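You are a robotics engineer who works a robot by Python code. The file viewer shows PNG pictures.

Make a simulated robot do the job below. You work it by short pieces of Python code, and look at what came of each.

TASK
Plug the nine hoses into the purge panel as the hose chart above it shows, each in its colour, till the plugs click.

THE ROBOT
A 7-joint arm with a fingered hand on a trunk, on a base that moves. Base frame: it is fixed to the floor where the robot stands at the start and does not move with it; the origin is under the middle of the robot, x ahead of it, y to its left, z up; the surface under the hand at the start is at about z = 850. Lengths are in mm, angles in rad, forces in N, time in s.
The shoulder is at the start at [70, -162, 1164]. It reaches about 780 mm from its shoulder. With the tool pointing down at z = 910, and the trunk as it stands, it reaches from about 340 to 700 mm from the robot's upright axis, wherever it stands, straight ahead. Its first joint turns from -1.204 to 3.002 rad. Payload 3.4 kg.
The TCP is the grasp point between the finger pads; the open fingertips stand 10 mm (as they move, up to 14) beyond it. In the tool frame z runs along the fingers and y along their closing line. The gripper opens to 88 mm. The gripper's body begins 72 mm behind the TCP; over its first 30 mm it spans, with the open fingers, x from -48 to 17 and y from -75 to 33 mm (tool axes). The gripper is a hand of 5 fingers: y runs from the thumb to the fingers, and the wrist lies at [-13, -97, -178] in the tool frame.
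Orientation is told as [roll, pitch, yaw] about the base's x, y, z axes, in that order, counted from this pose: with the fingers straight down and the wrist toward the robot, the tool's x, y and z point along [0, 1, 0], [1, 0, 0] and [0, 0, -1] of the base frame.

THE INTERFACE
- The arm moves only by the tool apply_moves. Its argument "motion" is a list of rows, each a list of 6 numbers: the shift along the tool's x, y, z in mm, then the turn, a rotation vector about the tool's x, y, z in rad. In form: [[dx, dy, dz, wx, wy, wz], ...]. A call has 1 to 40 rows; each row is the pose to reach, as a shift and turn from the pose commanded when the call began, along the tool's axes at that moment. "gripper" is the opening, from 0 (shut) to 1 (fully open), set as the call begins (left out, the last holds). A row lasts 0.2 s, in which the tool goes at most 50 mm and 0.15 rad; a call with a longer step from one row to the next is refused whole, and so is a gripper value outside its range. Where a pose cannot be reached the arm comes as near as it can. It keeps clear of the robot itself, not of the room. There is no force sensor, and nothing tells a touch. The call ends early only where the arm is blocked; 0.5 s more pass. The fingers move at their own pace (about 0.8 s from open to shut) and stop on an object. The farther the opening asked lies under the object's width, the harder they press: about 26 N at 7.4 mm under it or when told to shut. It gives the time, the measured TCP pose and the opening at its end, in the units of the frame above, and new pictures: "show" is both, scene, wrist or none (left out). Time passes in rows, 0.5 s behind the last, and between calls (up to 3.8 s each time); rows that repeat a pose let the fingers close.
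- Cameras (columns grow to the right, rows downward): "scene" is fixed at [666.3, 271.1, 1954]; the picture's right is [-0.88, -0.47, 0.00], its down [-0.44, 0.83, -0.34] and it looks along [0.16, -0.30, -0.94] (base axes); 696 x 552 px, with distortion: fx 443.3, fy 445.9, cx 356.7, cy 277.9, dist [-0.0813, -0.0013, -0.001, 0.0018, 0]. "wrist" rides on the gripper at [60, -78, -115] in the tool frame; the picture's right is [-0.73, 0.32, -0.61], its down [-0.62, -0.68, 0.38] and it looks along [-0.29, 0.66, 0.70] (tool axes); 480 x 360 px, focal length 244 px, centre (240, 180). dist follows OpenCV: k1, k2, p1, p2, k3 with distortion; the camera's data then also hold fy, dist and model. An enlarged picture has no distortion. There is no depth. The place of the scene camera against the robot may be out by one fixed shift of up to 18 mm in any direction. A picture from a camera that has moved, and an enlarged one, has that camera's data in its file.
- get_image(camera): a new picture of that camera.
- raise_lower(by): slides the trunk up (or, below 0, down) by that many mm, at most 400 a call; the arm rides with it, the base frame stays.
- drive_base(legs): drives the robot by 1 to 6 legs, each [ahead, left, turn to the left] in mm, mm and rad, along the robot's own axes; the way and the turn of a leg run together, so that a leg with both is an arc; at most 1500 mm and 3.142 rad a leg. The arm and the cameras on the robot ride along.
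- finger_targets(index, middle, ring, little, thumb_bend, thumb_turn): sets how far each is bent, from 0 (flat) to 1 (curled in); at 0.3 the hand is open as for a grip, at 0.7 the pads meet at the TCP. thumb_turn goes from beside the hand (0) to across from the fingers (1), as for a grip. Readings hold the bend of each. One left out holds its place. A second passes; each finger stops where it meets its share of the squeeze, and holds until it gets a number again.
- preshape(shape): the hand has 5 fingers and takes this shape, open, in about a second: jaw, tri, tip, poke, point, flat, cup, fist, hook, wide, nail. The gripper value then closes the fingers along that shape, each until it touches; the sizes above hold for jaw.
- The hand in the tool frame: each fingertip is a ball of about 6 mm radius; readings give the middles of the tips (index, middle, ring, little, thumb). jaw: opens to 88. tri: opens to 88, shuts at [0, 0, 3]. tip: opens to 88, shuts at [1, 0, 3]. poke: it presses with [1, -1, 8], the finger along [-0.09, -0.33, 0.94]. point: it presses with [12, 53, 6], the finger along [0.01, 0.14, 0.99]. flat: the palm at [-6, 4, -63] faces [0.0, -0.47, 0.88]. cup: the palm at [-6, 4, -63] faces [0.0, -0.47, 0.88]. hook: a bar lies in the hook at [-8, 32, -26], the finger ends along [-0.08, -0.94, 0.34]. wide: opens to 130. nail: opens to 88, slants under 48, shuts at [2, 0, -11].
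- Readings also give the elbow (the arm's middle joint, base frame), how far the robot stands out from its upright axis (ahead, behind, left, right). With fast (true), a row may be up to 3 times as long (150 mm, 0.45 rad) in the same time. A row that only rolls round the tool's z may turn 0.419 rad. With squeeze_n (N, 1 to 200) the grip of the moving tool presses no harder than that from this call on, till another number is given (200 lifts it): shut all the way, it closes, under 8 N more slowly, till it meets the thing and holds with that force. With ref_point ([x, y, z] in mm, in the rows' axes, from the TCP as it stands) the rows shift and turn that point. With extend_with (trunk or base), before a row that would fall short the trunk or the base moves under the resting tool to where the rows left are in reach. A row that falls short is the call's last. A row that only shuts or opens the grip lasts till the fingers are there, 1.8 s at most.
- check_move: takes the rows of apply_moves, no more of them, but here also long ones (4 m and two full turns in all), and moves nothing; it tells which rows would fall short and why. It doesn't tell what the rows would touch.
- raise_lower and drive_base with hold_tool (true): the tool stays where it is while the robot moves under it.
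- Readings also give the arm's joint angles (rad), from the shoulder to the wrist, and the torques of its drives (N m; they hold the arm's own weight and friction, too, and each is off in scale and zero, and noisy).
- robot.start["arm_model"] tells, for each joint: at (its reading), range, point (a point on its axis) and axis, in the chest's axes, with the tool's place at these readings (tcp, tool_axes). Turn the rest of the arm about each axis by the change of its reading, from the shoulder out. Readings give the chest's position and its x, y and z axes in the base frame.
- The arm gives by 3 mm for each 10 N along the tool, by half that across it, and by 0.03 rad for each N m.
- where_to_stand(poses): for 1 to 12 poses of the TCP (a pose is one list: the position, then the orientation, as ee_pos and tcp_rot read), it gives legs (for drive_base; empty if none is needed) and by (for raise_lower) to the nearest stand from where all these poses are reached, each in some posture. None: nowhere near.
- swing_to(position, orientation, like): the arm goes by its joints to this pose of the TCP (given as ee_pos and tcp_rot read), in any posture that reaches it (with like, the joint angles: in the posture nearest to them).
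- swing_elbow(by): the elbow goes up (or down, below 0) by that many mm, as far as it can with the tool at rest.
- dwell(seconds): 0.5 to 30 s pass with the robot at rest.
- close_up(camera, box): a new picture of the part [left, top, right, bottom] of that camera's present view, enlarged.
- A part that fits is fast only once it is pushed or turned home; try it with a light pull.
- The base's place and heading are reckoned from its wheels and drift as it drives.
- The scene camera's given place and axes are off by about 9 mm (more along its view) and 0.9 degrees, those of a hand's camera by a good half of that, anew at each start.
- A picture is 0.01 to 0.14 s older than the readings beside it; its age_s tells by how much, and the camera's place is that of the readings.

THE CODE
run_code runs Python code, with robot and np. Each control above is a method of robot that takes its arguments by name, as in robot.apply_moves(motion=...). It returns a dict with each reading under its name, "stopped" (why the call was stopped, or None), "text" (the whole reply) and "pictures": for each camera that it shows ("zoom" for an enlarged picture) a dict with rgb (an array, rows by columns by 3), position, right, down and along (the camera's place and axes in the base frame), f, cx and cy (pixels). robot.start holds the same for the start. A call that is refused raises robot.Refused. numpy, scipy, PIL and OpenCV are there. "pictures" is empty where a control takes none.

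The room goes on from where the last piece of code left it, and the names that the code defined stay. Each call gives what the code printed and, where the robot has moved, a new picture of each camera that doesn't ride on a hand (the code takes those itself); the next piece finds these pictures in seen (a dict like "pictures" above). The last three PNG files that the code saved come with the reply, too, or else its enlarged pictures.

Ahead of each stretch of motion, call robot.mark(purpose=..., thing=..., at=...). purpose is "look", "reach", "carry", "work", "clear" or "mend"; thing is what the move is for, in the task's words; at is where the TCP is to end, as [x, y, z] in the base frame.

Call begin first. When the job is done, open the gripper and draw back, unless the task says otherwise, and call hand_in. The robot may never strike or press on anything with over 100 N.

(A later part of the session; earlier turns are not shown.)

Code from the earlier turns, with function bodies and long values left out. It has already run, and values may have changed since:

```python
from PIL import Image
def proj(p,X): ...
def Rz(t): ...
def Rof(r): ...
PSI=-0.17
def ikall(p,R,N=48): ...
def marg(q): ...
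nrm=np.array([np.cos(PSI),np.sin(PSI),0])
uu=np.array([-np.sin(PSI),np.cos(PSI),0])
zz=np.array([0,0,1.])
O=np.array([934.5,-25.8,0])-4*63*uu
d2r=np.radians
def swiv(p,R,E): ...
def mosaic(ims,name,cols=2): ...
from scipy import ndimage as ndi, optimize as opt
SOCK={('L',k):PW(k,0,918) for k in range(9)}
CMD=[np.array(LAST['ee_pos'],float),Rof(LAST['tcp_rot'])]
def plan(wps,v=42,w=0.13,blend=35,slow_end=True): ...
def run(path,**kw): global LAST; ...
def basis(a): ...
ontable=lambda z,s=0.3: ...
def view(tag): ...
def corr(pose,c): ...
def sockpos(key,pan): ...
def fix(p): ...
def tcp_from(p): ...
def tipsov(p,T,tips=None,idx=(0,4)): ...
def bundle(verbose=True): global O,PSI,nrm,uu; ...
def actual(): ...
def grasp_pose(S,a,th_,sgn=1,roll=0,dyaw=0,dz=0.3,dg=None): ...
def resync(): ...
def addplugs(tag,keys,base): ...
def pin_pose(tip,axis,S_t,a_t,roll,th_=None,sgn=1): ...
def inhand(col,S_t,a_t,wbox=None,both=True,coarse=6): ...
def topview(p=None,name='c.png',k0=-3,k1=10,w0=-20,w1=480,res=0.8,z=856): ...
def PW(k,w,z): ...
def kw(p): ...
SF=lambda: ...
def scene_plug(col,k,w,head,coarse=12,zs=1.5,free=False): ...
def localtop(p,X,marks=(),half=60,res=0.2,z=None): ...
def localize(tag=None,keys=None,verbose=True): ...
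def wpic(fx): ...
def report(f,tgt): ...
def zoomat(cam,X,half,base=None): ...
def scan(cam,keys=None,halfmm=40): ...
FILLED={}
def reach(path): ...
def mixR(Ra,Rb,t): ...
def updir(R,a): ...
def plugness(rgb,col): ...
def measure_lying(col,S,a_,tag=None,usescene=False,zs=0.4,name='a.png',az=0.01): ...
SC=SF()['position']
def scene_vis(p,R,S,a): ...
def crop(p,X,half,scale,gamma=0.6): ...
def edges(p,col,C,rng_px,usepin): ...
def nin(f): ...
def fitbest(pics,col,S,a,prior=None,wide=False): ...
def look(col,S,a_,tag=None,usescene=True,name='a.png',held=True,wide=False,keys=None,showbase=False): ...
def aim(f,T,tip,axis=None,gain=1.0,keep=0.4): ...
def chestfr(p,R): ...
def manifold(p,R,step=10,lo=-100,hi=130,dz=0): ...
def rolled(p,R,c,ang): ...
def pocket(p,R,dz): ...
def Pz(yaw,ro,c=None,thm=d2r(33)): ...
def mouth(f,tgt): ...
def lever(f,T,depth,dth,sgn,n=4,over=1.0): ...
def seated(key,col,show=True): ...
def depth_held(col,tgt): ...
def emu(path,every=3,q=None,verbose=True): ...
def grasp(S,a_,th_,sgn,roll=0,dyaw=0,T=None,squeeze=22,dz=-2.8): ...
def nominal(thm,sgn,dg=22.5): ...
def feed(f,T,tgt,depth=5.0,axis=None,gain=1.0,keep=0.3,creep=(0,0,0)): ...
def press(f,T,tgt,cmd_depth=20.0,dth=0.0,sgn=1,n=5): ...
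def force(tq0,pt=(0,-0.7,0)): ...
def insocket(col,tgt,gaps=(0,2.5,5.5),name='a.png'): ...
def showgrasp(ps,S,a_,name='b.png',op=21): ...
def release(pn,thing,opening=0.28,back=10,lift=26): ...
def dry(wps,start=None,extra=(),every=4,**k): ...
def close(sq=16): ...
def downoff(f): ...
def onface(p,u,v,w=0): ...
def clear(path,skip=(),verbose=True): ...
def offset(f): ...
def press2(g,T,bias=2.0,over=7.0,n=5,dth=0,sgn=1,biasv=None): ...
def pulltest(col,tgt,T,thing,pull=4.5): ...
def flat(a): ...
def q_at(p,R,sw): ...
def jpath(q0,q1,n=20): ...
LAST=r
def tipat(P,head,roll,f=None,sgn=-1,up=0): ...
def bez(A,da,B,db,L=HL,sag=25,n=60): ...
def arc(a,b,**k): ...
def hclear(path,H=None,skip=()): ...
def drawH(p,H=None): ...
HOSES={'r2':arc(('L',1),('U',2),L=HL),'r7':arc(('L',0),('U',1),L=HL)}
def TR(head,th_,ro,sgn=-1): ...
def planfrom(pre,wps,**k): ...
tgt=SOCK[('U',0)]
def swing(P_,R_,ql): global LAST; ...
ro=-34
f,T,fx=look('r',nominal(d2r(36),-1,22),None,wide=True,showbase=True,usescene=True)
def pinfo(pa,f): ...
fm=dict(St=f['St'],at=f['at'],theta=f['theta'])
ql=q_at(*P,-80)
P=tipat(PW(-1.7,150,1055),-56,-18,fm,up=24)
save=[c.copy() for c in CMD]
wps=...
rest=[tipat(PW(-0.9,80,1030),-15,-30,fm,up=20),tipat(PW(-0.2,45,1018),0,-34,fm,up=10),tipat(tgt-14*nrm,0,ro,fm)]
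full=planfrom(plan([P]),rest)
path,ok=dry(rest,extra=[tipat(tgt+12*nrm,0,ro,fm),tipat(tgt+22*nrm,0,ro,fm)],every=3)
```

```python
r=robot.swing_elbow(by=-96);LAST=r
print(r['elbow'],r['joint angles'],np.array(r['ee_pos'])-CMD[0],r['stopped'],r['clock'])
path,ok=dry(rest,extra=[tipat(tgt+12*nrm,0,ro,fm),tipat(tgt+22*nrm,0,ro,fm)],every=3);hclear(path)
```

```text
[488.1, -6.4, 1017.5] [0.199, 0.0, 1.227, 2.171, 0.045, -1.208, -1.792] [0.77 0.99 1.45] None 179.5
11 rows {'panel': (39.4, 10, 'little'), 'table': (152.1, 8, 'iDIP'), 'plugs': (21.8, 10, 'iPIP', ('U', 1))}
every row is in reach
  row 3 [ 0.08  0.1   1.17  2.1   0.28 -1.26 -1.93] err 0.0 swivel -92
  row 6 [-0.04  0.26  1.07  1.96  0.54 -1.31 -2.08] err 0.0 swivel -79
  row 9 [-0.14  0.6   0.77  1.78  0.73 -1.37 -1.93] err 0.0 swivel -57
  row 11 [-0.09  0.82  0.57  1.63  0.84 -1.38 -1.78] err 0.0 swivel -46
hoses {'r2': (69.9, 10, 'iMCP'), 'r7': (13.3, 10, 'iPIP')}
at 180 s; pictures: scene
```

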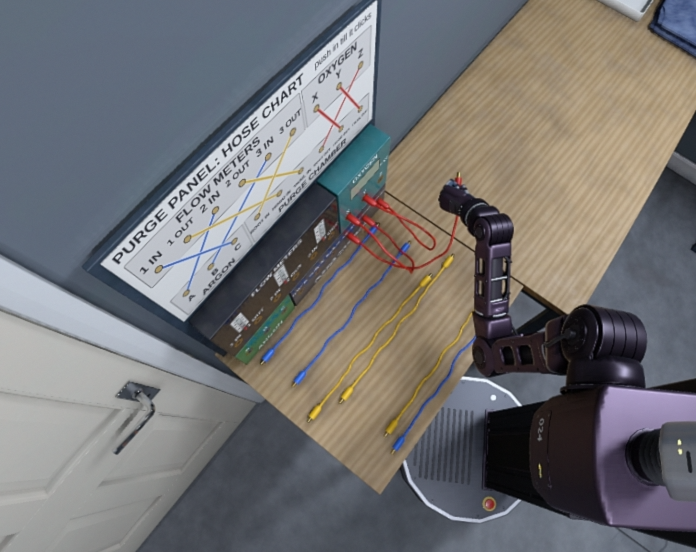

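```python
rest=[tipat(PW(-0.9,80,1048),-15,-30,fm,up=16),tipat(PW(-0.2,45,1026),0,-34,fm,up=6),tipat(tgt-14*nrm,0,ro,fm)]
path,ok=dry(rest,extra=[tipat(tgt+12*nrm,0,ro,fm),tipat(tgt+22*nrm,0,ro,fm)],every=3)
qe=emu(path,verbose=False)
if ok and qe[6]>-2.2:
    run(path)
    TQ0=np.array(LAST['joint torques'])
    f,T,fx=look('r',fm,None,'U0a',wide=True,showbase=True);report(f,tgt);print('offset',offset(f))
    Image.fromarray(np.asarray(robot.close_up(camera='scene',box=[320,150,520,308])['pictures']['zoom']['rgb']).astype(np.uint8)).save('b.png')
```

```text
10 rows {'panel': (39.4, 9, 'little'), 'table': (154.6, 9, 'iDIP'), 'plugs': (21.8, 9, 'iPIP', ('U', 1))}
every row is in reach
  row 3 [ 0.06  0.15  1.14  2.11  0.28 -1.34 -1.88] err 0.0 swivel -90
  row 6 [-0.15  0.42  0.98  1.98  0.61 -1.38 -1.88] err 0.0 swivel -68
  row 9 [-0.15  0.74  0.67  1.72  0.81 -1.38 -1.82] err 0.0 swivel -49
  row 10 [-0.09  0.81  0.58  1.63  0.83 -1.39 -1.79] err 0.0 swivel -47
t 182.3 pos [850.1, -263.7, 1015.9] err [-0.43 -0.41 -0.49] [-0.006, -0.001, 0.001] gap 9.6 q [-0.19, 0.91, 0.52, 1.64, 0.92, -1.27, -1.7] chest z 1320.7 stopped None
sockets 8 d [0.05 0.2  0.62 0.49 0.72 0.26] rms 0.05 T-CMD [ 0.57 -2.22 -1.19] [-0.004, -0.002, 0.003]
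S [ 874.09 -272.09 1013.67] ['89/235', '37/86'] R 7.97 | tool a [-0.79 -0.04  0.61] theta 37.9 dg 24.1 tips beyond axis -0.2 gap 9.6 sd [0.37 0.2  0.35 0.49 0.81]
tip from socket: left -3.46 up 0.39 depth -13.49 | axis left -1.4 up 2.6 deg
offset -0.32558029063180544
at 182 s; pictures: scene, a.png, b.png
```

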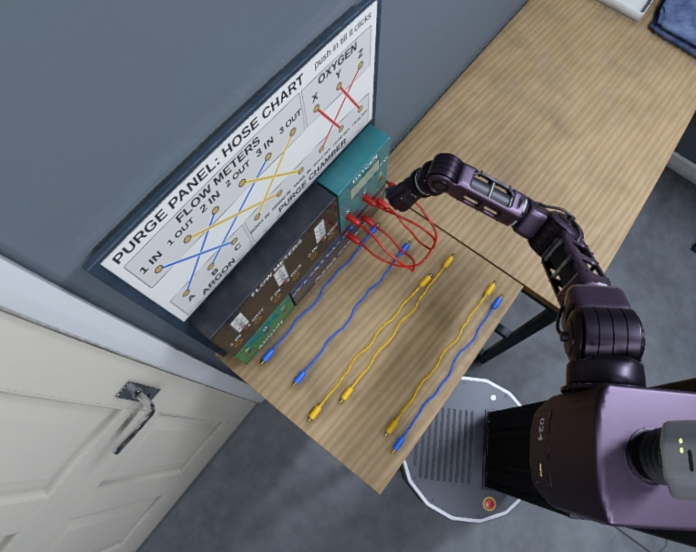

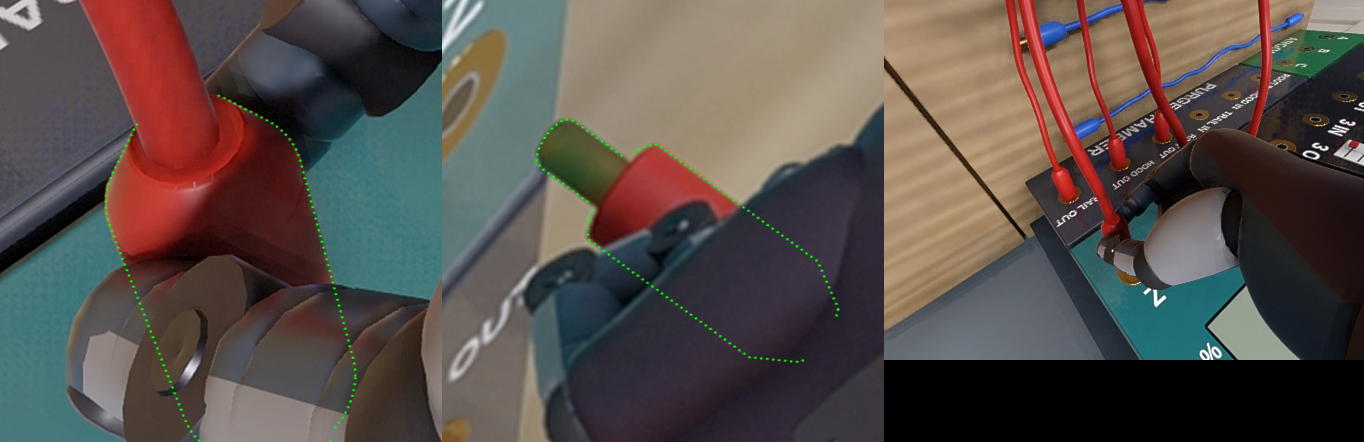

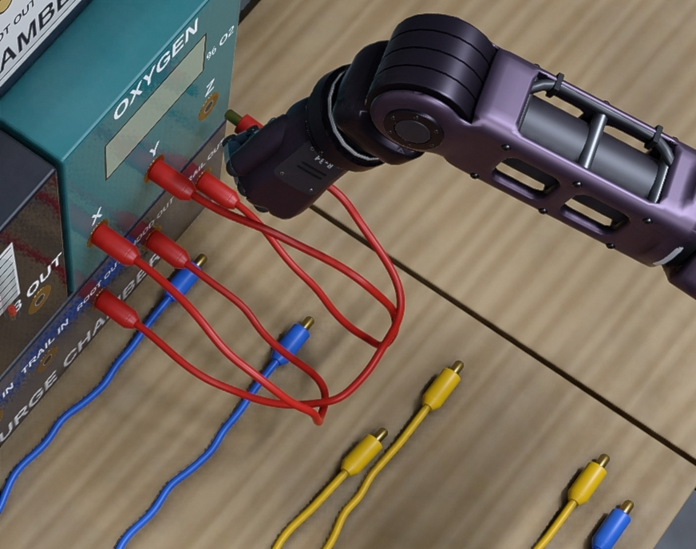

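```python
path=feed(f,T,tgt,6,keep=0.6)
clear(path)
if reach(path):
    robot.mark(purpose='work',thing='red hose plug into socket Z',at=path[-1][0].round().tolist())
    run(path)
    g,T=insocket('r',tgt,gaps=(3,6,9,12))
```

```text
5 rows {'panel': (18.3, 4, 'little'), 'table': (155.8, 0, 'iDIP'), 'plugs': (9.9, 4, 'iPIP', ('U', 1))}
every row is in reach
t 183.8 pos [868.7, -265.7, 1017.4] err [-1.72 -0.67  0.2 ] [-0.001, 0.001, 0.003] gap 9.4 q [-0.14, 1.07, 0.35, 1.52, 1.06, -1.19, -1.67] chest z 1319.8 stopped None
gap 8.90 lean left 0.1 up -1.2 ['69/234', '10/85'] dg 23.1 lag [0.99 1.12 0.55] F [ 3.01 -0.15  2.12] [2.6 9.8 3.1] [  1.8 -11.    1.3]
at 184 s; pictures: scene, a.png
```

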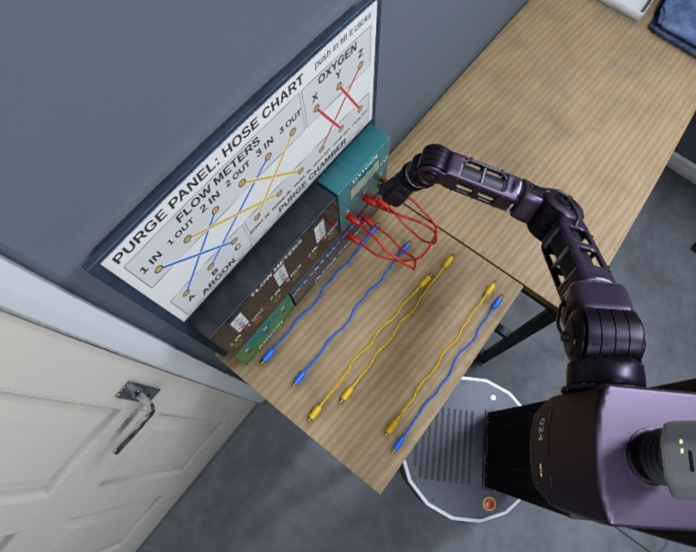

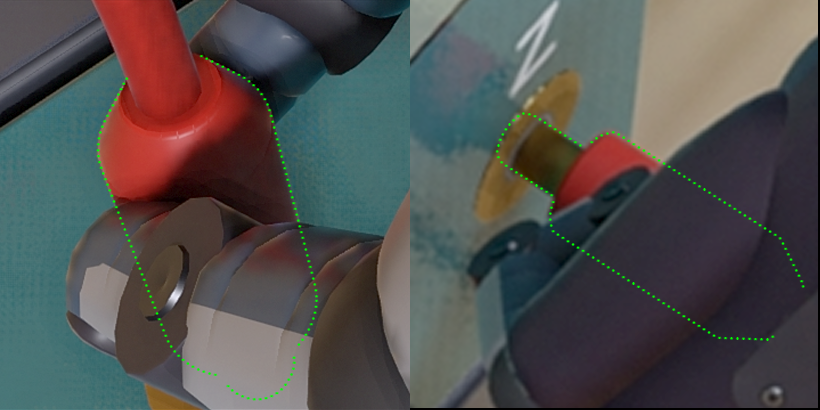

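```python
path=press2(g,T,bias=0.8,over=9.0,n=6)
clear(path)
if reach(path):
    robot.mark(purpose='work',thing='press red hose plug home in socket Z',at=path[-1][0].round().tolist())
    run(path)
    g,T=insocket('r',tgt,gaps=(0,2.5,5.5));print('theta',np.degrees(np.arctan2(g['at'][2],abs(g['at'][0]))),offset(g));clear([T])
```

```text
6 rows {'panel': (0.9, 5, 'little'), 'table': (155.3, 0, 'iDIP'), 'plugs': (8.1, 2, 'iPIP', ('U', 1))}
every row is in reach
t 185.3 pos [881.3, -267.8, 1018.2] err [-6.18  0.81  1.24] [0.002, 0.007, 0.003] gap 9.8 q [-0.04, 1.08, 0.26, 1.43, 1.07, -1.18, -1.71] chest z 1320.0 stopped None
gap -0.94 lean left 0.0 up 1.4 ['70/246', '5/85'] dg 21.7 lag [6.39 0.56 0.54] F [16.31 -1.12  1.5 ] [2.6 9.8 3.1] [  4.5 -10.9   2.3]
theta 36.29042378676673 -0.8226320722066912
1 rows {'panel': (7.1, 0, 'little'), 'table': (155.1, 0, 'iDIP'), 'plugs': (8.7, 0, 'iPIP', ('U', 1))}
at 185 s; pictures: scene, a.png
```

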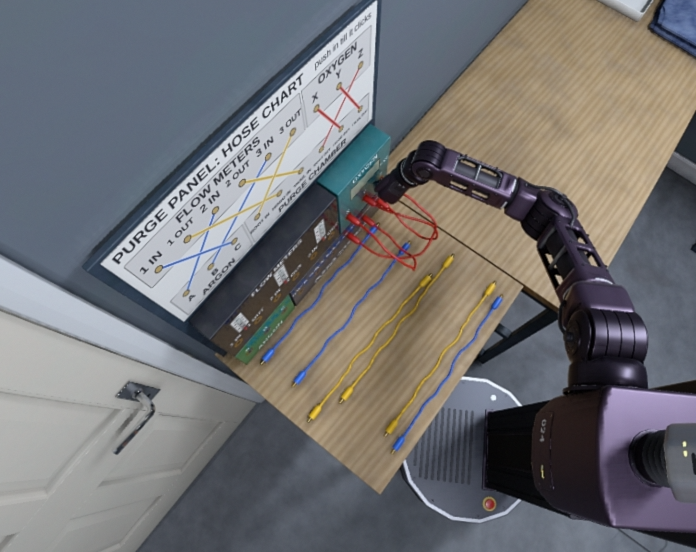

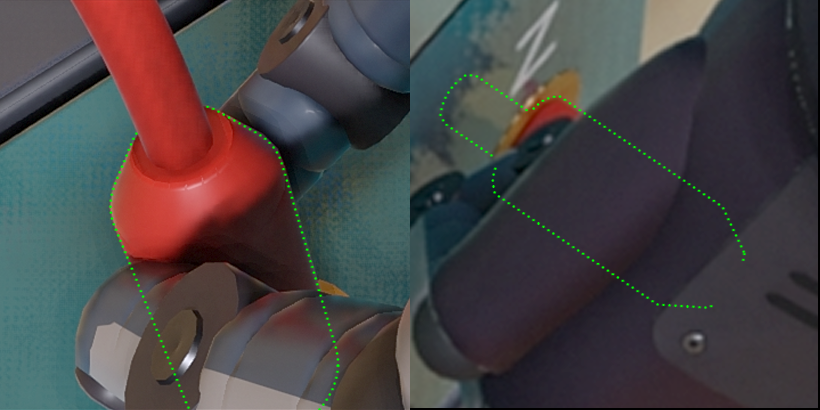

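```python
pn,g=pulltest('r',tgt,T,'red hose plug in socket Z')
FILLED[('U',0)]='r'
im=topview(k0=-3,k1=11,w1=480,res=0.8,p=fix(robot.close_up(camera='scene',box=[190,170,560,500])['pictures']['zoom']))
print(LAST['robot x, y, heading'],kw(np.r_[LAST['robot x, y, heading'][:2],0]),kw(np.array(LAST['chest position'])))
print(robot.start['arm_model'])
```

```text
t 186.1 pos [877.3, -268.0, 1017.3] err [ 2.62 -1.06  0.88] [-0.001, -0.002, 0.002] gap 9.9 q [-0.11, 1.07, 0.31, 1.48, 1.07, -1.18, -1.69] chest z 1320.4 stopped None
gap -1.26 lean left 0.6 up 0.8 ['61/235', '10/85'] dg 23.4 lag [-3.13  1.07  0.96] F [-5.39 -0.07  3.74] [1.  9.5 3. ] [  1.3 -10.9   2.6]
[283.8, 116.6, 0.357] [  4.37 674.31] [  4.42 667.74]
{'at': [2.49233, 0.72885, -2.09614, 2.1759, 1.5509, -1.17792, 1.39679], 'range': [[-1.15192, 2.96706], [-0.40143, 2.56563], [-2.56563, 2.56563], [0.03491, 2.51327], [-2.86234, 2.86234], [-1.41372, 1.41372], [-3.00197, 3.00197]], 'point': [[69.4, -93.3, 0.2], [69.4, -159.9, 0.3], [111.2, -221.5, 55.5], [230.0, -346.9, 188.7], [282.6, -276.1, 187.5], [346.3, -114.7, 150.0], [379.4, -114.8, 106.1]], 'axis': [[0.0, -1.0, 0.0015], [0.7968, -0.0009, -0.6042], [0.4507, -0.6651, 0.5954], [-0.4876, 0.3753, 0.7883], [0.3585, 0.9093, -0.2111], [0.7862, -0.1722, 0.5935], [0.6022, -0.0017, -0.7983]], 'slides': [False, False, False, False, False, False, False], 'tcp': [443.3, -102.4, -27.8], 'tool_axes': [[0.0002, 1.0, -0.002], [1.0, -0.0002, 0.0005], [0.0005, -0.002, -1.0]]}
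at 186 s; pictures: scene, a.png, c.png
```

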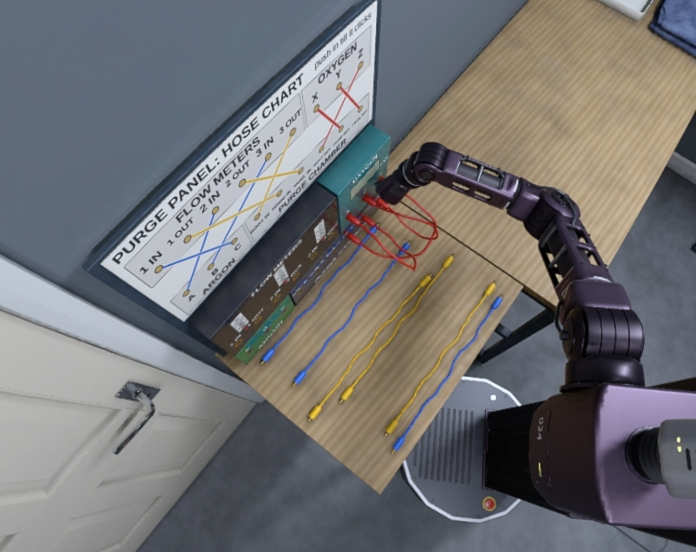

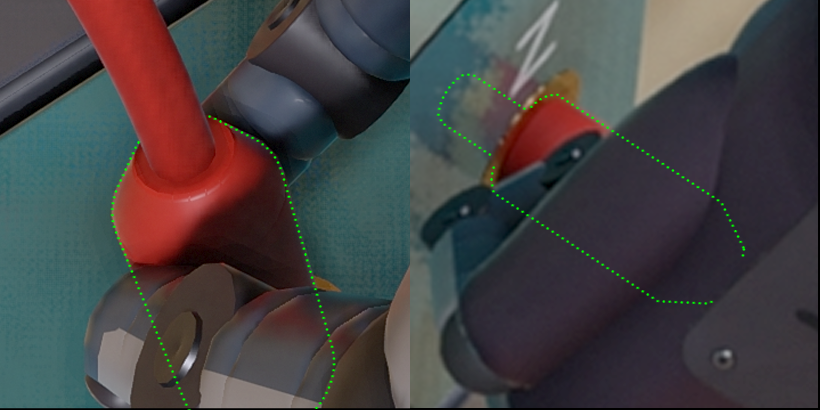

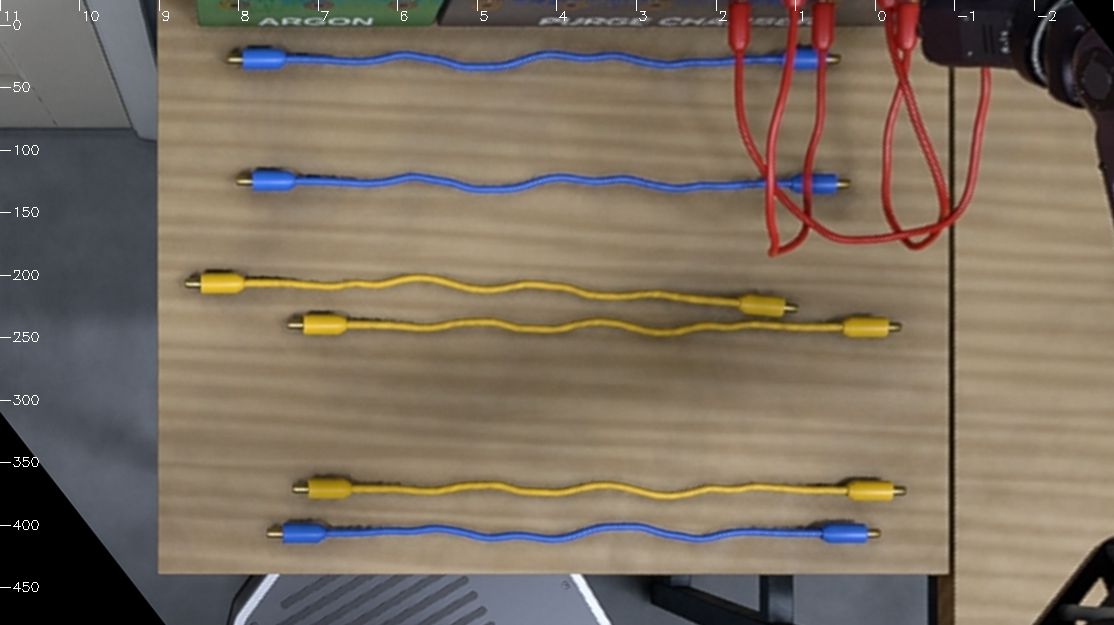

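```python
fp=nominal(d2r(39),1,22);fn=nominal(d2r(38),-1,22)
def lying(k,w,head,sgn,th_=42,roll=0): return grasp_pose(PW(k,w,857.5),Rz(d2r(head))@nrm,d2r(th_),sgn,d2r(roll),dz=0,dg=22)
KP={'y5':lying(8.54,205,90,1),'y6':lying(7.26,237,90,1),'y8':lying(7.19,368,90,1),'b9':lying(7.49,404,90,1),'b3':lying(7.88,123,90,1),'b1':lying(8,26,90,1,roll=-14),
 'L3':tipat(SOCK[('L',3)]+12*nrm,0,10,fp,1),'L5':tipat(SOCK[('L',5)]+12*nrm,0,10,fp,1),'L8':tipat(SOCK[('L',8)]+12*nrm,0,10,fp,1),
 'lift':tipat(PW(10.5,200,1180),80,0,fp,1,up=25),'lift2':tipat(PW(6,230,1230),40,0,fp,1,up=25),
 'f5':lying(-2,225,-90,-1),'f8':lying(0.5,345,-120,-1),'fb':lying(2.3,340,-125,-1),'f9':lying(3.3,330,-130,-1),
 'U3':tipat(SOCK[('U',3)]+12*nrm,0,-38,fn),'U5':tipat(SOCK[('U',5)]+12*nrm,0,-38,fn),'U8':tipat(SOCK[('U',8)]+12*nrm,0,-38,fn)}
def standeval(k,w,hd,z,KP=KP,verbose=True):
    c=PW(k,w,z);Cx=Rz(PSI+d2r(hd));o=[]
    for n_,(p,R) in KP.items():
        pp,RR=Cx.T@(p-c),Cx.T@R;q,E,d=ikall(pp,RR,36)
        if not len(q):o.append('%s:far'%n_);continue
        s=swiv(pp,RR,E);m=(q[:,1]<1.57)&(np.abs(q[:,2])<2.5)&(s>-95)&(s<40)&(marg(q)>0.1)&(q[:,5]<0)
        if m.any(): o.append('%s:%d..%d(q4 %.1f)'%(n_,s[m].min(),s[m].max(),q[m][0,3]))
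        else: o.append('%s:X'%n_)
    print((k,w,hd,z),' '.join(o))
standeval(4.42,668,30.4,1320)
for k in(6.5,7.5,8.5):
    for w in(640,700):
        for hd in(0,25):
            standeval(k,w,hd,1320)
# door handle
S0f=SF()
def ray(p,u,v):
    best=opt.least_squares(lambda x:proj(p,p['position']+1000*(p['along']+x[0]*p['right']+x[1]*p['down']))[0]-[u,v],[0,0]).x
    d=p['along']+best[0]*p['right']+best[1]*p['down'];return d/np.linalg.norm(d)
for nm,(u,v) in {'plate':(137,392),'handle end':(118,449),'handle knee':(151,410)}.items():
    d=ray(S0f,u,v)
    for w_ in(-70,-40,0):
        t=((O-w_*nrm-SC)@nrm)/(d@nrm);X=SC+t*d;print(nm,w_,kw(X).round(1),X[2].round(),end=' | ')
    print()
```

```text
(4.42, 668, 30.4, 1320) y5:-85..4(q4 1.5) y6:-89..10(q4 1.8) y8:-89..-19(q4 2.0) b9:-87..-47(q4 2.0) b3:-86..13(q4 1.3) b1:-87..32(q4 0.7) L3:-93..36(q4 1.4) L5:32..32(q4 1.1) L8:far lift:-92..37(q4 1.9) lift2:X f5:-93..36(q4 1.7) f8:X fb:X f9:X U3:-22..27(q4 1.7) U5:-12..37(q4 1.5) U8:-85..34(q4 0.8)
(6.5, 640, 0, 1320) y5:-87..12(q4 1.5) y6:-92..17(q4 1.7) y8:-86..13(q4 2.0) b9:-88..1(q4 2.0) b3:-88..11(q4 1.3) b1:-91..38(q4 0.5) L3:-86..-6(q4 1.2) L5:-87..-87(q4 1.1) L8:far lift:-89..0(q4 2.0) lift2:far f5:-91..38(q4 1.4) f8:-91..-81(q4 1.9) fb:X f9:X U3:-32..37(q4 1.4) U5:-29..30(q4 1.4) U8:-48..31(q4 0.9)
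(6.5, 640, 25, 1320) y5:-87..12(q4 1.8) y6:-86..23(q4 1.9) y8:-85..24(q4 2.1) b9:-87..-37(q4 2.1) b3:-89..10(q4 1.6) b1:-89..30(q4 1.1) L3:-91..38(q4 1.5) L5:37..37(q4 1.5) L8:X lift:X lift2:far f5:-86..33(q4 1.4) f8:-79..-49(q4 2.0) fb:X f9:X U3:-24..25(q4 1.7) U5:-20..29(q4 1.8) U8:-10..39(q4 1.4)
(6.5, 700, 0, 1320) y5:-89..10(q4 1.3) y6:-94..15(q4 1.5) y8:-92..17(q4 1.9) b9:-87..12(q4 2.0) b3:-93..36(q4 0.9) b1:far L3:-93..16(q4 0.7) L5:-85..14(q4 0.4) L8:far lift:-80..39(q4 1.8) lift2:X f5:-87..32(q4 1.2) f8:-87..-87(q4 1.7) fb:X f9:X U3:-56..33(q4 1.0) U5:-63..36(q4 1.0) U8:far
(6.5, 700, 25, 1320) y5:-90..9(q4 1.6) y6:-92..17(q4 1.7) y8:-88..21(q4 2.0) b9:-86..13(q4 2.1) b3:-85..34(q4 1.3) b1:-88..31(q4 0.7) L3:-87..-7(q4 1.2) L5:-87..-77(q4 1.2) L8:far lift:-92..37(q4 2.2) lift2:far f5:-93..36(q4 1.2) f8:-92..-62(q4 1.8) fb:X f9:X U3:-38..31(q4 1.4) U5:-24..35(q4 1.4) U8:-34..35(q4 1.1)
(7.5, 640, 0, 1320) y5:-94..15(q4 1.6) y6:-88..21(q4 1.7) y8:-87..32(q4 2.0) b9:-93..26(q4 2.1) b3:-87..32(q4 1.3) b1:-89..30(q4 0.7) L3:-86..3(q4 1.2) L5:-86..-76(q4 1.2) L8:X lift:-80..39(q4 2.2) lift2:far f5:-87..32(q4 1.1) f8:-89..-59(q4 1.8) fb:X f9:X U3:-34..35(q4 1.4) U5:-30..39(q4 1.4) U8:-28..31(q4 1.1)
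(7.5, 640, 25, 1320) y5:-91..18(q4 1.8) y6:-89..20(q4 1.9) y8:-41..38(q4 2.1) b9:-6..33(q4 2.1) b3:-87..12(q4 1.6) b1:-87..32(q4 1.1) L3:-92..-2(q4 1.5) L5:-91..38(q4 1.5) L8:X lift:X lift2:far f5:-87..32(q4 1.1) f8:-92..-22(q4 1.9) fb:-86..-86(q4 2.0) f9:X U3:-27..22(q4 1.6) U5:-21..28(q4 1.8) U8:-10..39(q4 1.6)
(7.5, 700, 0, 1320) y5:-86..13(q4 1.4) y6:-92..17(q4 1.5) y8:-92..27(q4 1.9) b9:-94..25(q4 2.0) b3:-92..37(q4 1.0) b1:far L3:-94..25(q4 0.7) L5:-93..6(q4 0.7) L8:far lift:-91..38(q4 2.0) lift2:X f5:-94..35(q4 0.9) f8:-87..-57(q4 1.6) fb:X f9:X U3:-69..30(q4 0.9) U5:-55..34(q4 1.0) U8:-74..35(q4 0.5)
(7.5, 700, 25, 1320) y5:-86..13(q4 1.6) y6:-88..21(q4 1.7) y8:-71..38(q4 2.0) b9:-62..37(q4 2.1) b3:-93..36(q4 1.3) b1:-87..32(q4 0.7) L3:-89..10(q4 1.2) L5:-87..-67(q4 1.2) L8:-91..-91(q4 0.8) lift:-72..7(q4 2.3) lift2:far f5:-93..36(q4 0.9) f8:-94..-34(q4 1.7) fb:-86..-86(q4 1.8) f9:X U3:-41..28(q4 1.3) U5:-36..33(q4 1.5) U8:-24..35(q4 1.3)
(8.5, 640, 0, 1320) y5:-91..18(q4 1.6) y6:-85..14(q4 1.7) y8:-84..35(q4 2.0) b9:-75..34(q4 2.0) b3:-86..33(q4 1.3) b1:-88..31(q4 0.7) L3:-88..11(q4 1.1) L5:-86..-6(q4 1.2) L8:-88..-88(q4 0.9) lift:-70..39(q4 2.3) lift2:far f5:-86..33(q4 0.7) f8:-91..-21(q4 1.7) fb:-93..-83(q4 1.8) f9:X U3:-47..32(q4 1.3) U5:-32..37(q4 1.4) U8:-29..30(q4 1.3)
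(8.5, 640, 25, 1320) y5:-85..24(q4 1.8) y6:-76..23(q4 1.8) y8:-32..37(q4 2.0) b9:-7..32(q4 2.0) b3:-86..33(q4 1.5) b1:-87..32(q4 1.1) L3:-94..5(q4 1.4) L5:-91..38(q4 1.5) L8:35..35(q4 1.4) lift:X lift2:far f5:-90..39(q4 0.6) f8:-90..39(q4 1.7) fb:-94..-54(q4 1.9) f9:-91..-91(q4 1.9) U3:-30..19(q4 1.5) U5:-23..26(q4 1.7) U8:-10..29(q4 1.7)
(8.5, 700, 0, 1320) y5:-85..14(q4 1.4) y6:-91..38(q4 1.5) y8:-86..23(q4 1.9) b9:-91..28(q4 2.0) b3:-92..37(q4 1.0) b1:far L3:-87..32(q4 0.5) L5:-92..17(q4 0.7) L8:far lift:-82..37(q4 2.1) lift2:X f5:far f8:-89..30(q4 1.5) fb:-88..-88(q4 1.6) f9:X U3:-93..36(q4 0.8) U5:-56..33(q4 1.0) U8:-93..36(q4 0.8)
(8.5, 700, 25, 1320) y5:-93..16(q4 1.6) y6:-88..11(q4 1.7) y8:-67..32(q4 1.9) b9:-52..37(q4 2.0) b3:-93..36(q4 1.3) b1:-88..31(q4 0.6) L3:-92..17(q4 1.0) L5:-87..-7(q4 1.2) L8:-89..-89(q4 1.0) lift:-62..7(q4 2.4) lift2:X f5:far f8:-90..39(q4 1.6) fb:-85..-65(q4 1.8) f9:X U3:-45..34(q4 1.1) U5:-38..31(q4 1.4) U8:-24..35(q4 1.4)
plate -70 [ 11.2 -70. ] 1083.0 | plate -40 [ 10.9 -40. ] 1150.0 | plate 0 [10.6  0. ] 1240.0 | 
handle end -70 [ 13.4 -70. ] 961.0 | handle end -40 [ 13. -40.] 1038.0 | handle end 0 [12.4  0. ] 1140.0 | 
handle knee -70 [ 11.7 -70. ] 964.0 | handle knee -40 [ 11.4 -40. ] 1040.0 | handle knee 0 [11.  0.] 1142.0 |
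at 186 s; pictures: none, as the robot has not moved
```

```python
KP1={'y5':lying(8.54,205,90,1),'y6':lying(7.26,237,90,1),'y8':lying(7.19,368,90,1),'b9':lying(7.49,404,90,1),'b3':lying(7.88,123,90,1),'b1':lying(8,26,90,1,roll=-14)}
for k_ in(3,5,6,8):KP1['L%d'%k_]=tipat(SOCK[('L',k_)]+12*nrm,0,32,fp,1)
KP2={'f5':lying(-2,225,-90,-1),'f6':lying(-0.8,250,-100,-1),'f8':lying(0.5,345,-120,-1,40,4),'fb':lying(2.0,330,-122,-1,40,4),'f9':lying(3.2,320,-125,-1,40,4)}
for k_ in(3,5,8):KP2['U%d'%k_]=tipat(SOCK[('U',k_)]+12*nrm,0,-38,fn)
def widths(k,w,hd,z,KP):
    c=PW(k,w,z);Cx=Rz(PSI+d2r(hd));o=[]
    for n_,(p,R) in KP.items():
        pp,RR=Cx.T@(p-c),Cx.T@R;q,E,d=ikall(pp,RR,36)
        if not len(q):o.append(-1);continue
        s=swiv(pp,RR,E);m=(q[:,1]<1.57)&(np.abs(q[:,2])<2.5)&(s>-95)&(s<45)&(marg(q)>0.1)&(q[:,5]<0)&(q[:,3]>0.7)
        o.append(10*int(m.sum()))
    return o
print(list(KP1),list(KP2))
print(widths(4.42,668,30.4,1320,KP1),widths(4.42,668,30.4,1320,KP2))
R_=[]
for k in(6,7,8,9,10):
  for w in(600,660,720,780):
    for hd in(-15,10,30,50):
      for z in(1240,1320,1390,1450):
        a=widths(k,w,hd,z,KP1);b=widths(k,w,hd,z,KP2);R_.append((k,w,hd,z,a,b))
sc=lambda v:np.sum(np.minimum(v,50))+3*min(v)
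for nm,fn_ in(('all',lambda r:sc(r[4]+r[5])),('p1',lambda r:sc(r[4])),('p2',lambda r:sc(r[5]))):
    print(nm)
    for r in sorted(R_,key=fn_,reverse=True)[:8]:print(r)
```

```text
['y5', 'y6', 'y8', 'b9', 'b3', 'b1', 'L3', 'L5', 'L6', 'L8'] ['f5', 'f6', 'f8', 'fb', 'f9', 'U3', 'U5', 'U8']
[100, 110, 80, 50, 120, 100, 60, 40, 50, 0] [140, 70, 0, 0, 0, 60, 60, 120]
all
(7, 720, 50, 1320, [110, 110, 80, 70, 130, 130, 140, 100, 100, 50], [140, 120, 120, 40, 10, 50, 50, 60])
(8, 660, 30, 1320, [120, 120, 90, 70, 120, 140, 120, 100, 80, 40], [140, 140, 140, 50, 10, 60, 60, 60])
(10, 600, 10, 1320, [120, 110, 80, 70, 140, 120, 140, 110, 100, 40], [-1, 140, 140, 110, 50, 80, 70, 60])
(8, 600, 10, 1320, [110, 130, 100, 60, 110, 110, 110, 80, 40, 50], [140, 140, 90, 40, 0, 70, 60, 60])
(8, 660, 10, 1320, [110, 120, 130, 120, 120, 130, 120, 100, 100, 70], [140, 140, 80, 30, 0, 80, 80, 70])
(6, 720, 50, 1320, [120, 120, 100, 100, 120, 130, 110, 100, 70, 50], [120, 120, 60, 20, 0, 50, 60, 60])
(9, 600, 10, 1320, [120, 110, 80, 80, 120, 130, 120, 100, 80, 40], [0, 140, 140, 60, 30, 70, 60, 60])
(8, 720, 50, 1320, [120, 130, 60, 40, 130, 110, 140, 110, 100, 70], [-1, 140, 110, 80, 30, 50, 50, 60])
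p1
(7, 660, 10, 1320, [120, 110, 120, 110, 120, 130, 100, 100, 90, 80], [140, 140, 50, 10, 0, 80, 80, 80])
(8, 660, 10, 1320, [110, 120, 130, 120, 120, 130, 120, 100, 100, 70], [140, 140, 80, 30, 0, 80, 80, 70])
(6, 720, 50, 1320, [120, 120, 100, 100, 120, 130, 110, 100, 70, 50], [120, 120, 60, 20, 0, 50, 60, 60])
(7, 720, 50, 1320, [110, 110, 80, 70, 130, 130, 140, 100, 100, 50], [140, 120, 120, 40, 10, 50, 50, 60])
(6, 600, 10, 1320, [100, 110, 80, 50, 110, 110, 80, 40, 50, 50], [140, 120, 30, 0, 0, 60, 60, 60])
(8, 600, 10, 1320, [110, 130, 100, 60, 110, 110, 110, 80, 40, 50], [140, 140, 90, 40, 0, 70, 60, 60])
(8, 660, 30, 1320, [120, 120, 90, 70, 120, 140, 120, 100, 80, 40], [140, 140, 140, 50, 10, 60, 60, 60])
(8, 720, 50, 1320, [120, 130, 60, 40, 130, 110, 140, 110, 100, 70], [-1, 140, 110, 80, 30, 50, 50, 60])
p2
(8, 660, 30, 1320, [120, 120, 90, 70, 120, 140, 120, 100, 80, 40], [140, 140, 140, 50, 10, 60, 60, 60])
(7, 660, 30, 1390, [100, 100, 100, 90, 120, 0, 110, 100, 100, 90], [140, 140, 110, 40, 10, 100, 90, 80])
(7, 720, 50, 1320, [110, 110, 80, 70, 130, 130, 140, 100, 100, 50], [140, 120, 120, 40, 10, 50, 50, 60])
(8, 600, 30, 1320, [120, 110, 20, 10, 120, 100, 110, 80, 30, 40], [140, 120, 110, 40, 10, 40, 50, 40])
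(9, 600, 10, 1240, [130, 110, 50, 30, 120, 120, 90, 20, 10, 40], [140, 120, 110, 30, 10, 40, 40, 50])
(10, 600, 10, 1320, [120, 110, 80, 70, 140, 120, 140, 110, 100, 40], [-1, 140, 140, 110, 50, 80, 70, 60])
(7, 600, 30, 1390, [100, 110, 40, 0, 110, 130, 120, 110, 110, 90], [140, 140, 90, 40, 0, 80, 80, 60])
(8, 600, 10, 1320, [110, 130, 100, 60, 110, 110, 110, 80, 40, 50], [140, 140, 90, 40, 0, 70, 60, 60])
at 186 s; pictures: none, as the robot has not moved
```

```python
P0=robot.start['pictures']
z1=robot.close_up(camera='scene',box=[330,330,560,512])['pictures']['zoom']
mosaic([P0['scene'],P0['wrist'],z1,robot.get_image(camera='wrist')['pictures']['wrist']],'a.png')
print(robot.start['ee_pos'],kw(np.zeros(3)))
```

```text
[444.3, -105.7, 1134.5] [  1.79 933.75]
at 186 s; pictures: a.png
```

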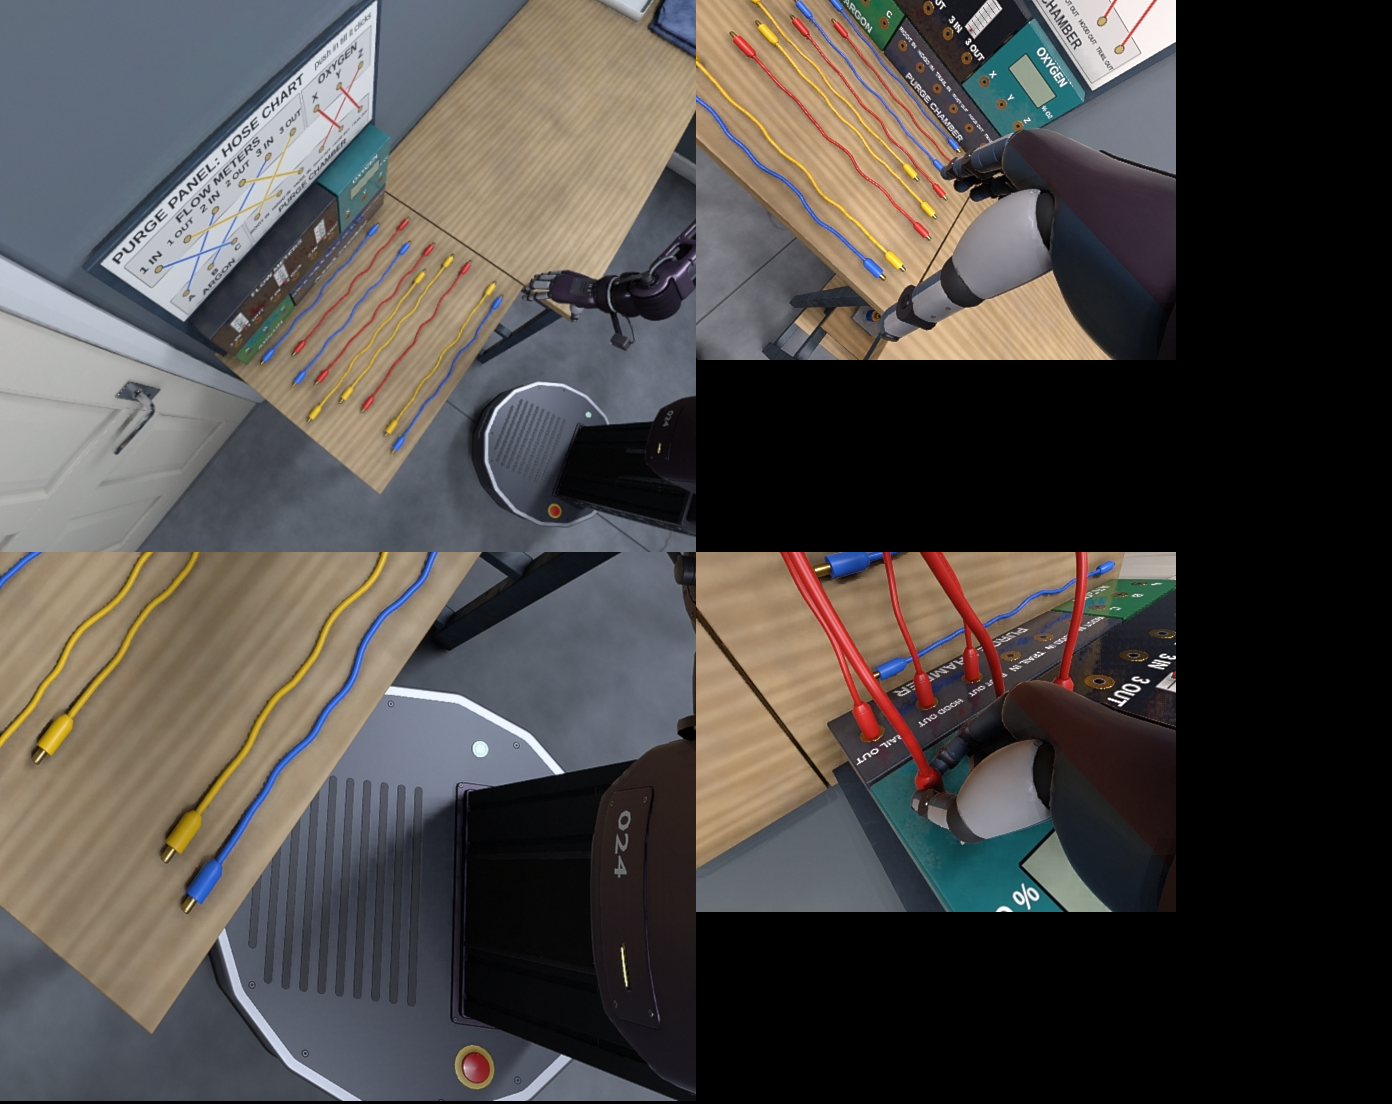

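```python
for st in((7.6,700,42,1320),(8,700,40,1320),(8,700,40,1350),(7.6,700,35,1320),(8,700,32,1320)):
    print(st,widths(*st,KP1),widths(*st,KP2))
HOSES['r4']=arc(('L',2),('U',0),L=395,sag=5)
R0_=CMD[1].copy();ud=updir(R0_,nrm);print([ud@v for v in(nrm,uu,zz)])
out=[(pn,R0_),(pn-3*nrm+1*ud,R0_),(pn-12*nrm+6*ud,R0_),(pn-24*nrm+14*ud+5*zz,R0_)]
Pw=(PW(0.5,125,1095),TR(-20,30,-25))
path=planfrom(out,[(pn-36*nrm+20*ud+32*zz,R0_),Pw])
clear(path,skip=[('U',0)]);hclear(path[3:]);reach(path);emu(path,3)
def ride(P,st,n=10):
    b0=np.r_[LAST['robot x, y, heading'][:2],0];h0=LAST['robot x, y, heading'][2];b1=PW(st[0],st[1],0);dh=PSI+d2r(st[2])-h0
    d=Rz(-h0)@(b1-b0)
    # constant body velocity: way = inverse of the arc's chord map
    A_=np.array([[np.sin(dh),-(1-np.cos(dh))],[1-np.cos(dh),np.sin(dh)]])/dh if abs(dh)>1e-6 else np.eye(2)
    leg=np.linalg.solve(A_,d[:2])
    return [(b0+(b1-b0)*s+Rz(dh*s)@(P[0]-b0),Rz(dh*s)@P[1]) for s in np.arange(1,n+1)/n],d,leg,dh
pa,d,leg,dh=ride(Pw,(7.9,702,40));clear(pa);hclear(pa);print(d,leg,dh,[np.r_[kw(p),p[2]].round(1).tolist() for p,R in pa[1::2]])
```

```text
(7.6, 700, 42, 1320) [110, 110, 80, 70, 130, 130, 140, 100, 110, 40] [0, 130, 110, 50, 10, 50, 50, 60]
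(8, 700, 40, 1320) [110, 110, 80, 50, 130, 120, 140, 110, 100, 40] [-1, 140, 120, 60, 20, 60, 60, 60]
(8, 700, 40, 1350) [110, 140, 70, 60, 140, 0, 140, 110, 100, 100] [-1, 140, 140, 70, 30, 90, 70, 70]
(7.6, 700, 35, 1320) [120, 120, 100, 80, 130, 130, 130, 100, 100, 50] [140, 140, 110, 40, 10, 70, 60, 70]
(8, 700, 32, 1320) [120, 120, 100, 90, 130, 120, 140, 100, 100, 60] [0, 140, 140, 50, 20, 80, 70, 70]
[np.float64(-7.1910297217892e-18), np.float64(0.5361952124218552), np.float64(0.8440940079018935)]
11 rows {'panel': (9.3, 0, 'little'), 'table': (155.0, 0, 'iDIP'), 'plugs': (8.6, 0, 'iPIP', ('U', 1))}
hoses {'r2': (72.7, 0, 'iPIP'), 'r7': (19.4, 0, 'iPIP'), 'r4': (14.2, 0, 'iTip')}
every row is in reach
  row 3 [-0.17  1.07  0.36  1.54  1.07 -1.19 -1.65] err 0.0 swivel -26
  row 6 [-0.36  1.12  0.57  1.76  1.1  -1.29 -1.46] err 0.0 swivel -24
  row 9 [-0.58  1.14  0.76  1.96  1.1  -1.35 -1.01] err 0.0 swivel -20
  row 11 [-0.69  1.16  0.84  2.03  1.11 -1.36 -0.83] err 0.0 swivel -18
10 rows {'panel': (93.8, 5, 'little'), 'table': (238.6, 0, 'iDIP'), 'plugs': (86.2, 2, 'iTip', ('U', 2))}
hoses {'r2': (71.1, 2, 'iTip'), 'r7': (71.5, 0, 'iTip'), 'r4': (91.3, 0, 'tTip')}
[ 89.87 208.01   0.  ] [107.11 199.98] 0.16782061964628436 [[1.5, 122.6, 1095.0], [2.5, 120.8, 1095.0], [3.5, 119.7, 1095.0], [4.5, 119.2, 1095.0], [5.5, 119.3, 1095.0]]
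at 186 s; pictures: scene
```

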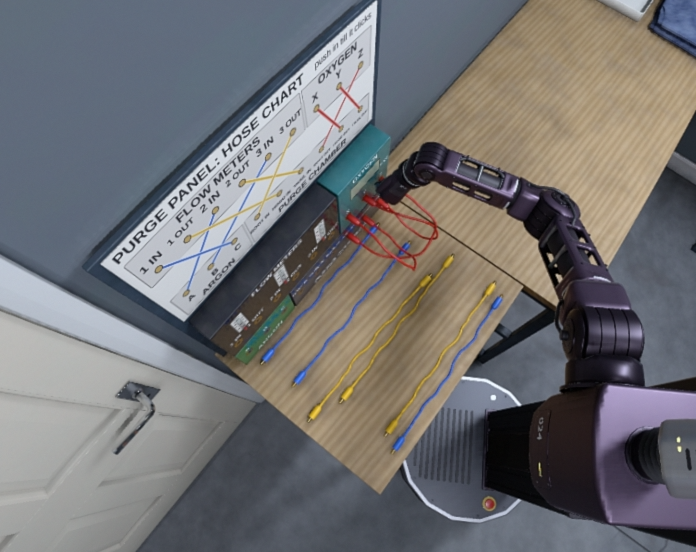

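```python
Pw=(PW(0.6,120,1085),TR(-25,32,-22))
path=planfrom(out,[(pn-36*nrm+20*ud+32*zz,R0_),Pw])
qe=emu(path,4)
st=(7.65,692,30.4)
pa,d,leg,dh=ride(Pw,st);clear(pa);hclear(pa);print(d,dh)
if reach(path):
    robot.mark(purpose='clear',thing='red hose plug in socket Z',at=Pw[0].round().tolist())
    r=run(path,gripper=0.27)
    fx,T=localize('pre');pre=dict(T=T,ee=np.array(LAST['ee_pos']),R=Rof(LAST['tcp_rot']),base=list(LAST['robot x, y, heading']),CMD=[c.copy() for c in CMD])
    robot.mark(purpose='reach',thing='left plug of the nearest yellow hose',at=KP1['y5'][0].round().tolist())
    r=robot.drive_base(legs=[[float(d[0]),float(d[1]),0.0]]);LAST=r;print(r['text'])
    print(r['pictures']['scene']['position'])
    mosaic([robot.get_image(camera='wrist')['pictures']['wrist']],'a.png',1)
```

```text
row 4 [-0.24  1.08  0.43  1.62  1.07 -1.22 -1.61] err 0.0 swivel -25
  row 8 [-0.46  1.1   0.66  1.9   1.05 -1.33 -1.12] err 0.0 swivel -24
  row 11 [-0.58  1.1   0.75  2.04  1.01 -1.35 -0.75] err 0.0 swivel -21
10 rows {'panel': (94.4, 0, 'palmL'), 'table': (229.8, 0, 'iDIP'), 'plugs': (77.9, 0, 'iTip', ('U', 1))}
hoses {'r2': (61.8, 2, 'iTip'), 'r7': (61.1, 0, 'iTip'), 'r4': (79.7, 0, 'tTip')}
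[ 90.44 189.23   0.  ] 0.0002690114548287159
every row is in reach
t 188.7 pos [788.3, -215.1, 1084.5] err [-0.16  0.05 -0.5 ] [-0.001, -0.001, -0.001] gap 23.0 q [-0.76, 1.17, 0.82, 2.04, 1.04, -1.24, -0.69] chest z 1321.7 stopped None
Traceback (most recent call last):
  File "code151", line 9, in <module>
    fx,T=localize('pre');pre=dict(T=T,ee=np.array(LAST['ee_pos']),R=Rof(LAST['tcp_rot']),base=list(LAST['robot x, y, heading']),CMD=[c.copy() for c in CMD])
         ~~~~~~~~^^^^^^^
  File "code31", line 9, in localize
    sc=scan('wrist',keys);ob={k:o['xy'] for k,o in sc.items() if o['e']<0.13 and o['q']>0.08 and 3.7<o['r']<4.6}
  File "code41", line 14, in scan
    c=CAL['s' if cam=='scene' else 'w'];o['xy']=normxy(pf,o['uv'])*(1+c[6]);o['pose']=pf['raw'];out[key]=o
                                                ~~~~~~^^^^^^^^^^^^
  File "code15", line 32, in normxy
    o,d=ray(p,*uv);return np.array([d@p['right'],d@p['down']])/(d@p['along'])
    ^^^
ValueError: too many values to unpack (expected 2)
at 189 s; pictures: scene, 1271_zoom.png
```

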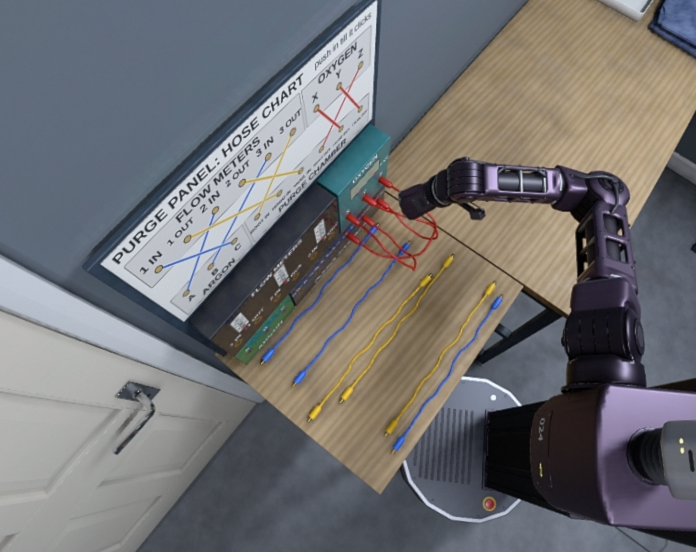

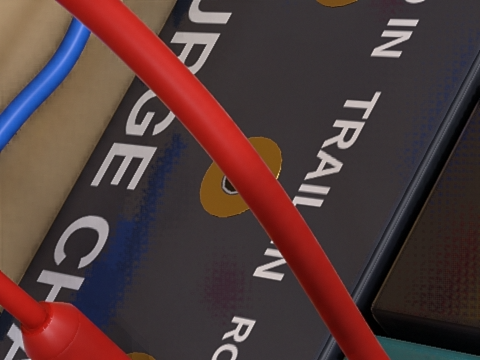

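```python
import linecache,ast,types
src=''.join(linecache.getlines('code15'))
for node in ast.parse(src).body:
    if isinstance(node,ast.FunctionDef) and node.name=='ray': print(ast.get_source_segment(src,node))
defs={}
for i in range(1,160):
    s_=''.join(linecache.getlines('code%d'%i))
    if not s_: continue
    try: tr=ast.parse(s_)
    except Exception: continue
    for node in tr.body:
        if isinstance(node,ast.FunctionDef): defs.setdefault(node.name,[]).append((i,ast.get_source_segment(s_,node)))
print({k:[i for i,_ in v] for k,v in defs.items() if len(v)>1})
print([k for k in defs if not isinstance(globals().get(k),types.FunctionType)])
used=set()
def names(co):
    o=set(co.co_names)
    for c in co.co_consts:
        if isinstance(c,types.CodeType):o|=names(c)
    return o
for k in defs:
    if isinstance(globals().get(k),types.FunctionType): used|=names(globals()[k].__code__)
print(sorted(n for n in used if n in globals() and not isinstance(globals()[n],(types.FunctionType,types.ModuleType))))
```

```text
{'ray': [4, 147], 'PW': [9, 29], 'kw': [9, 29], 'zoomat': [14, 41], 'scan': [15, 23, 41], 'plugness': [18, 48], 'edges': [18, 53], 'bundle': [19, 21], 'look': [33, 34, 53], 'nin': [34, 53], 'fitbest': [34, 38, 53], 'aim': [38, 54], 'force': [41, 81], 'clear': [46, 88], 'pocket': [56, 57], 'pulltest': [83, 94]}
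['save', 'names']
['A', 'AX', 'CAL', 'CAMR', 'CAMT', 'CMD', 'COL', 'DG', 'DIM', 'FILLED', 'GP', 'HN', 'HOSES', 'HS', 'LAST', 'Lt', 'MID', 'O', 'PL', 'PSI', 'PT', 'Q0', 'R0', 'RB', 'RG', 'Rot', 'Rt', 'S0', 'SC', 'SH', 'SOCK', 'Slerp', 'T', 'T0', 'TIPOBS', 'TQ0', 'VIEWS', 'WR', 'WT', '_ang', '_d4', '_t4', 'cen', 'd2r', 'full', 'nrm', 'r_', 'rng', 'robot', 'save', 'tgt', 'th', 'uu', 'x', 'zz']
at 189 s; pictures: none, as the robot has not moved
```

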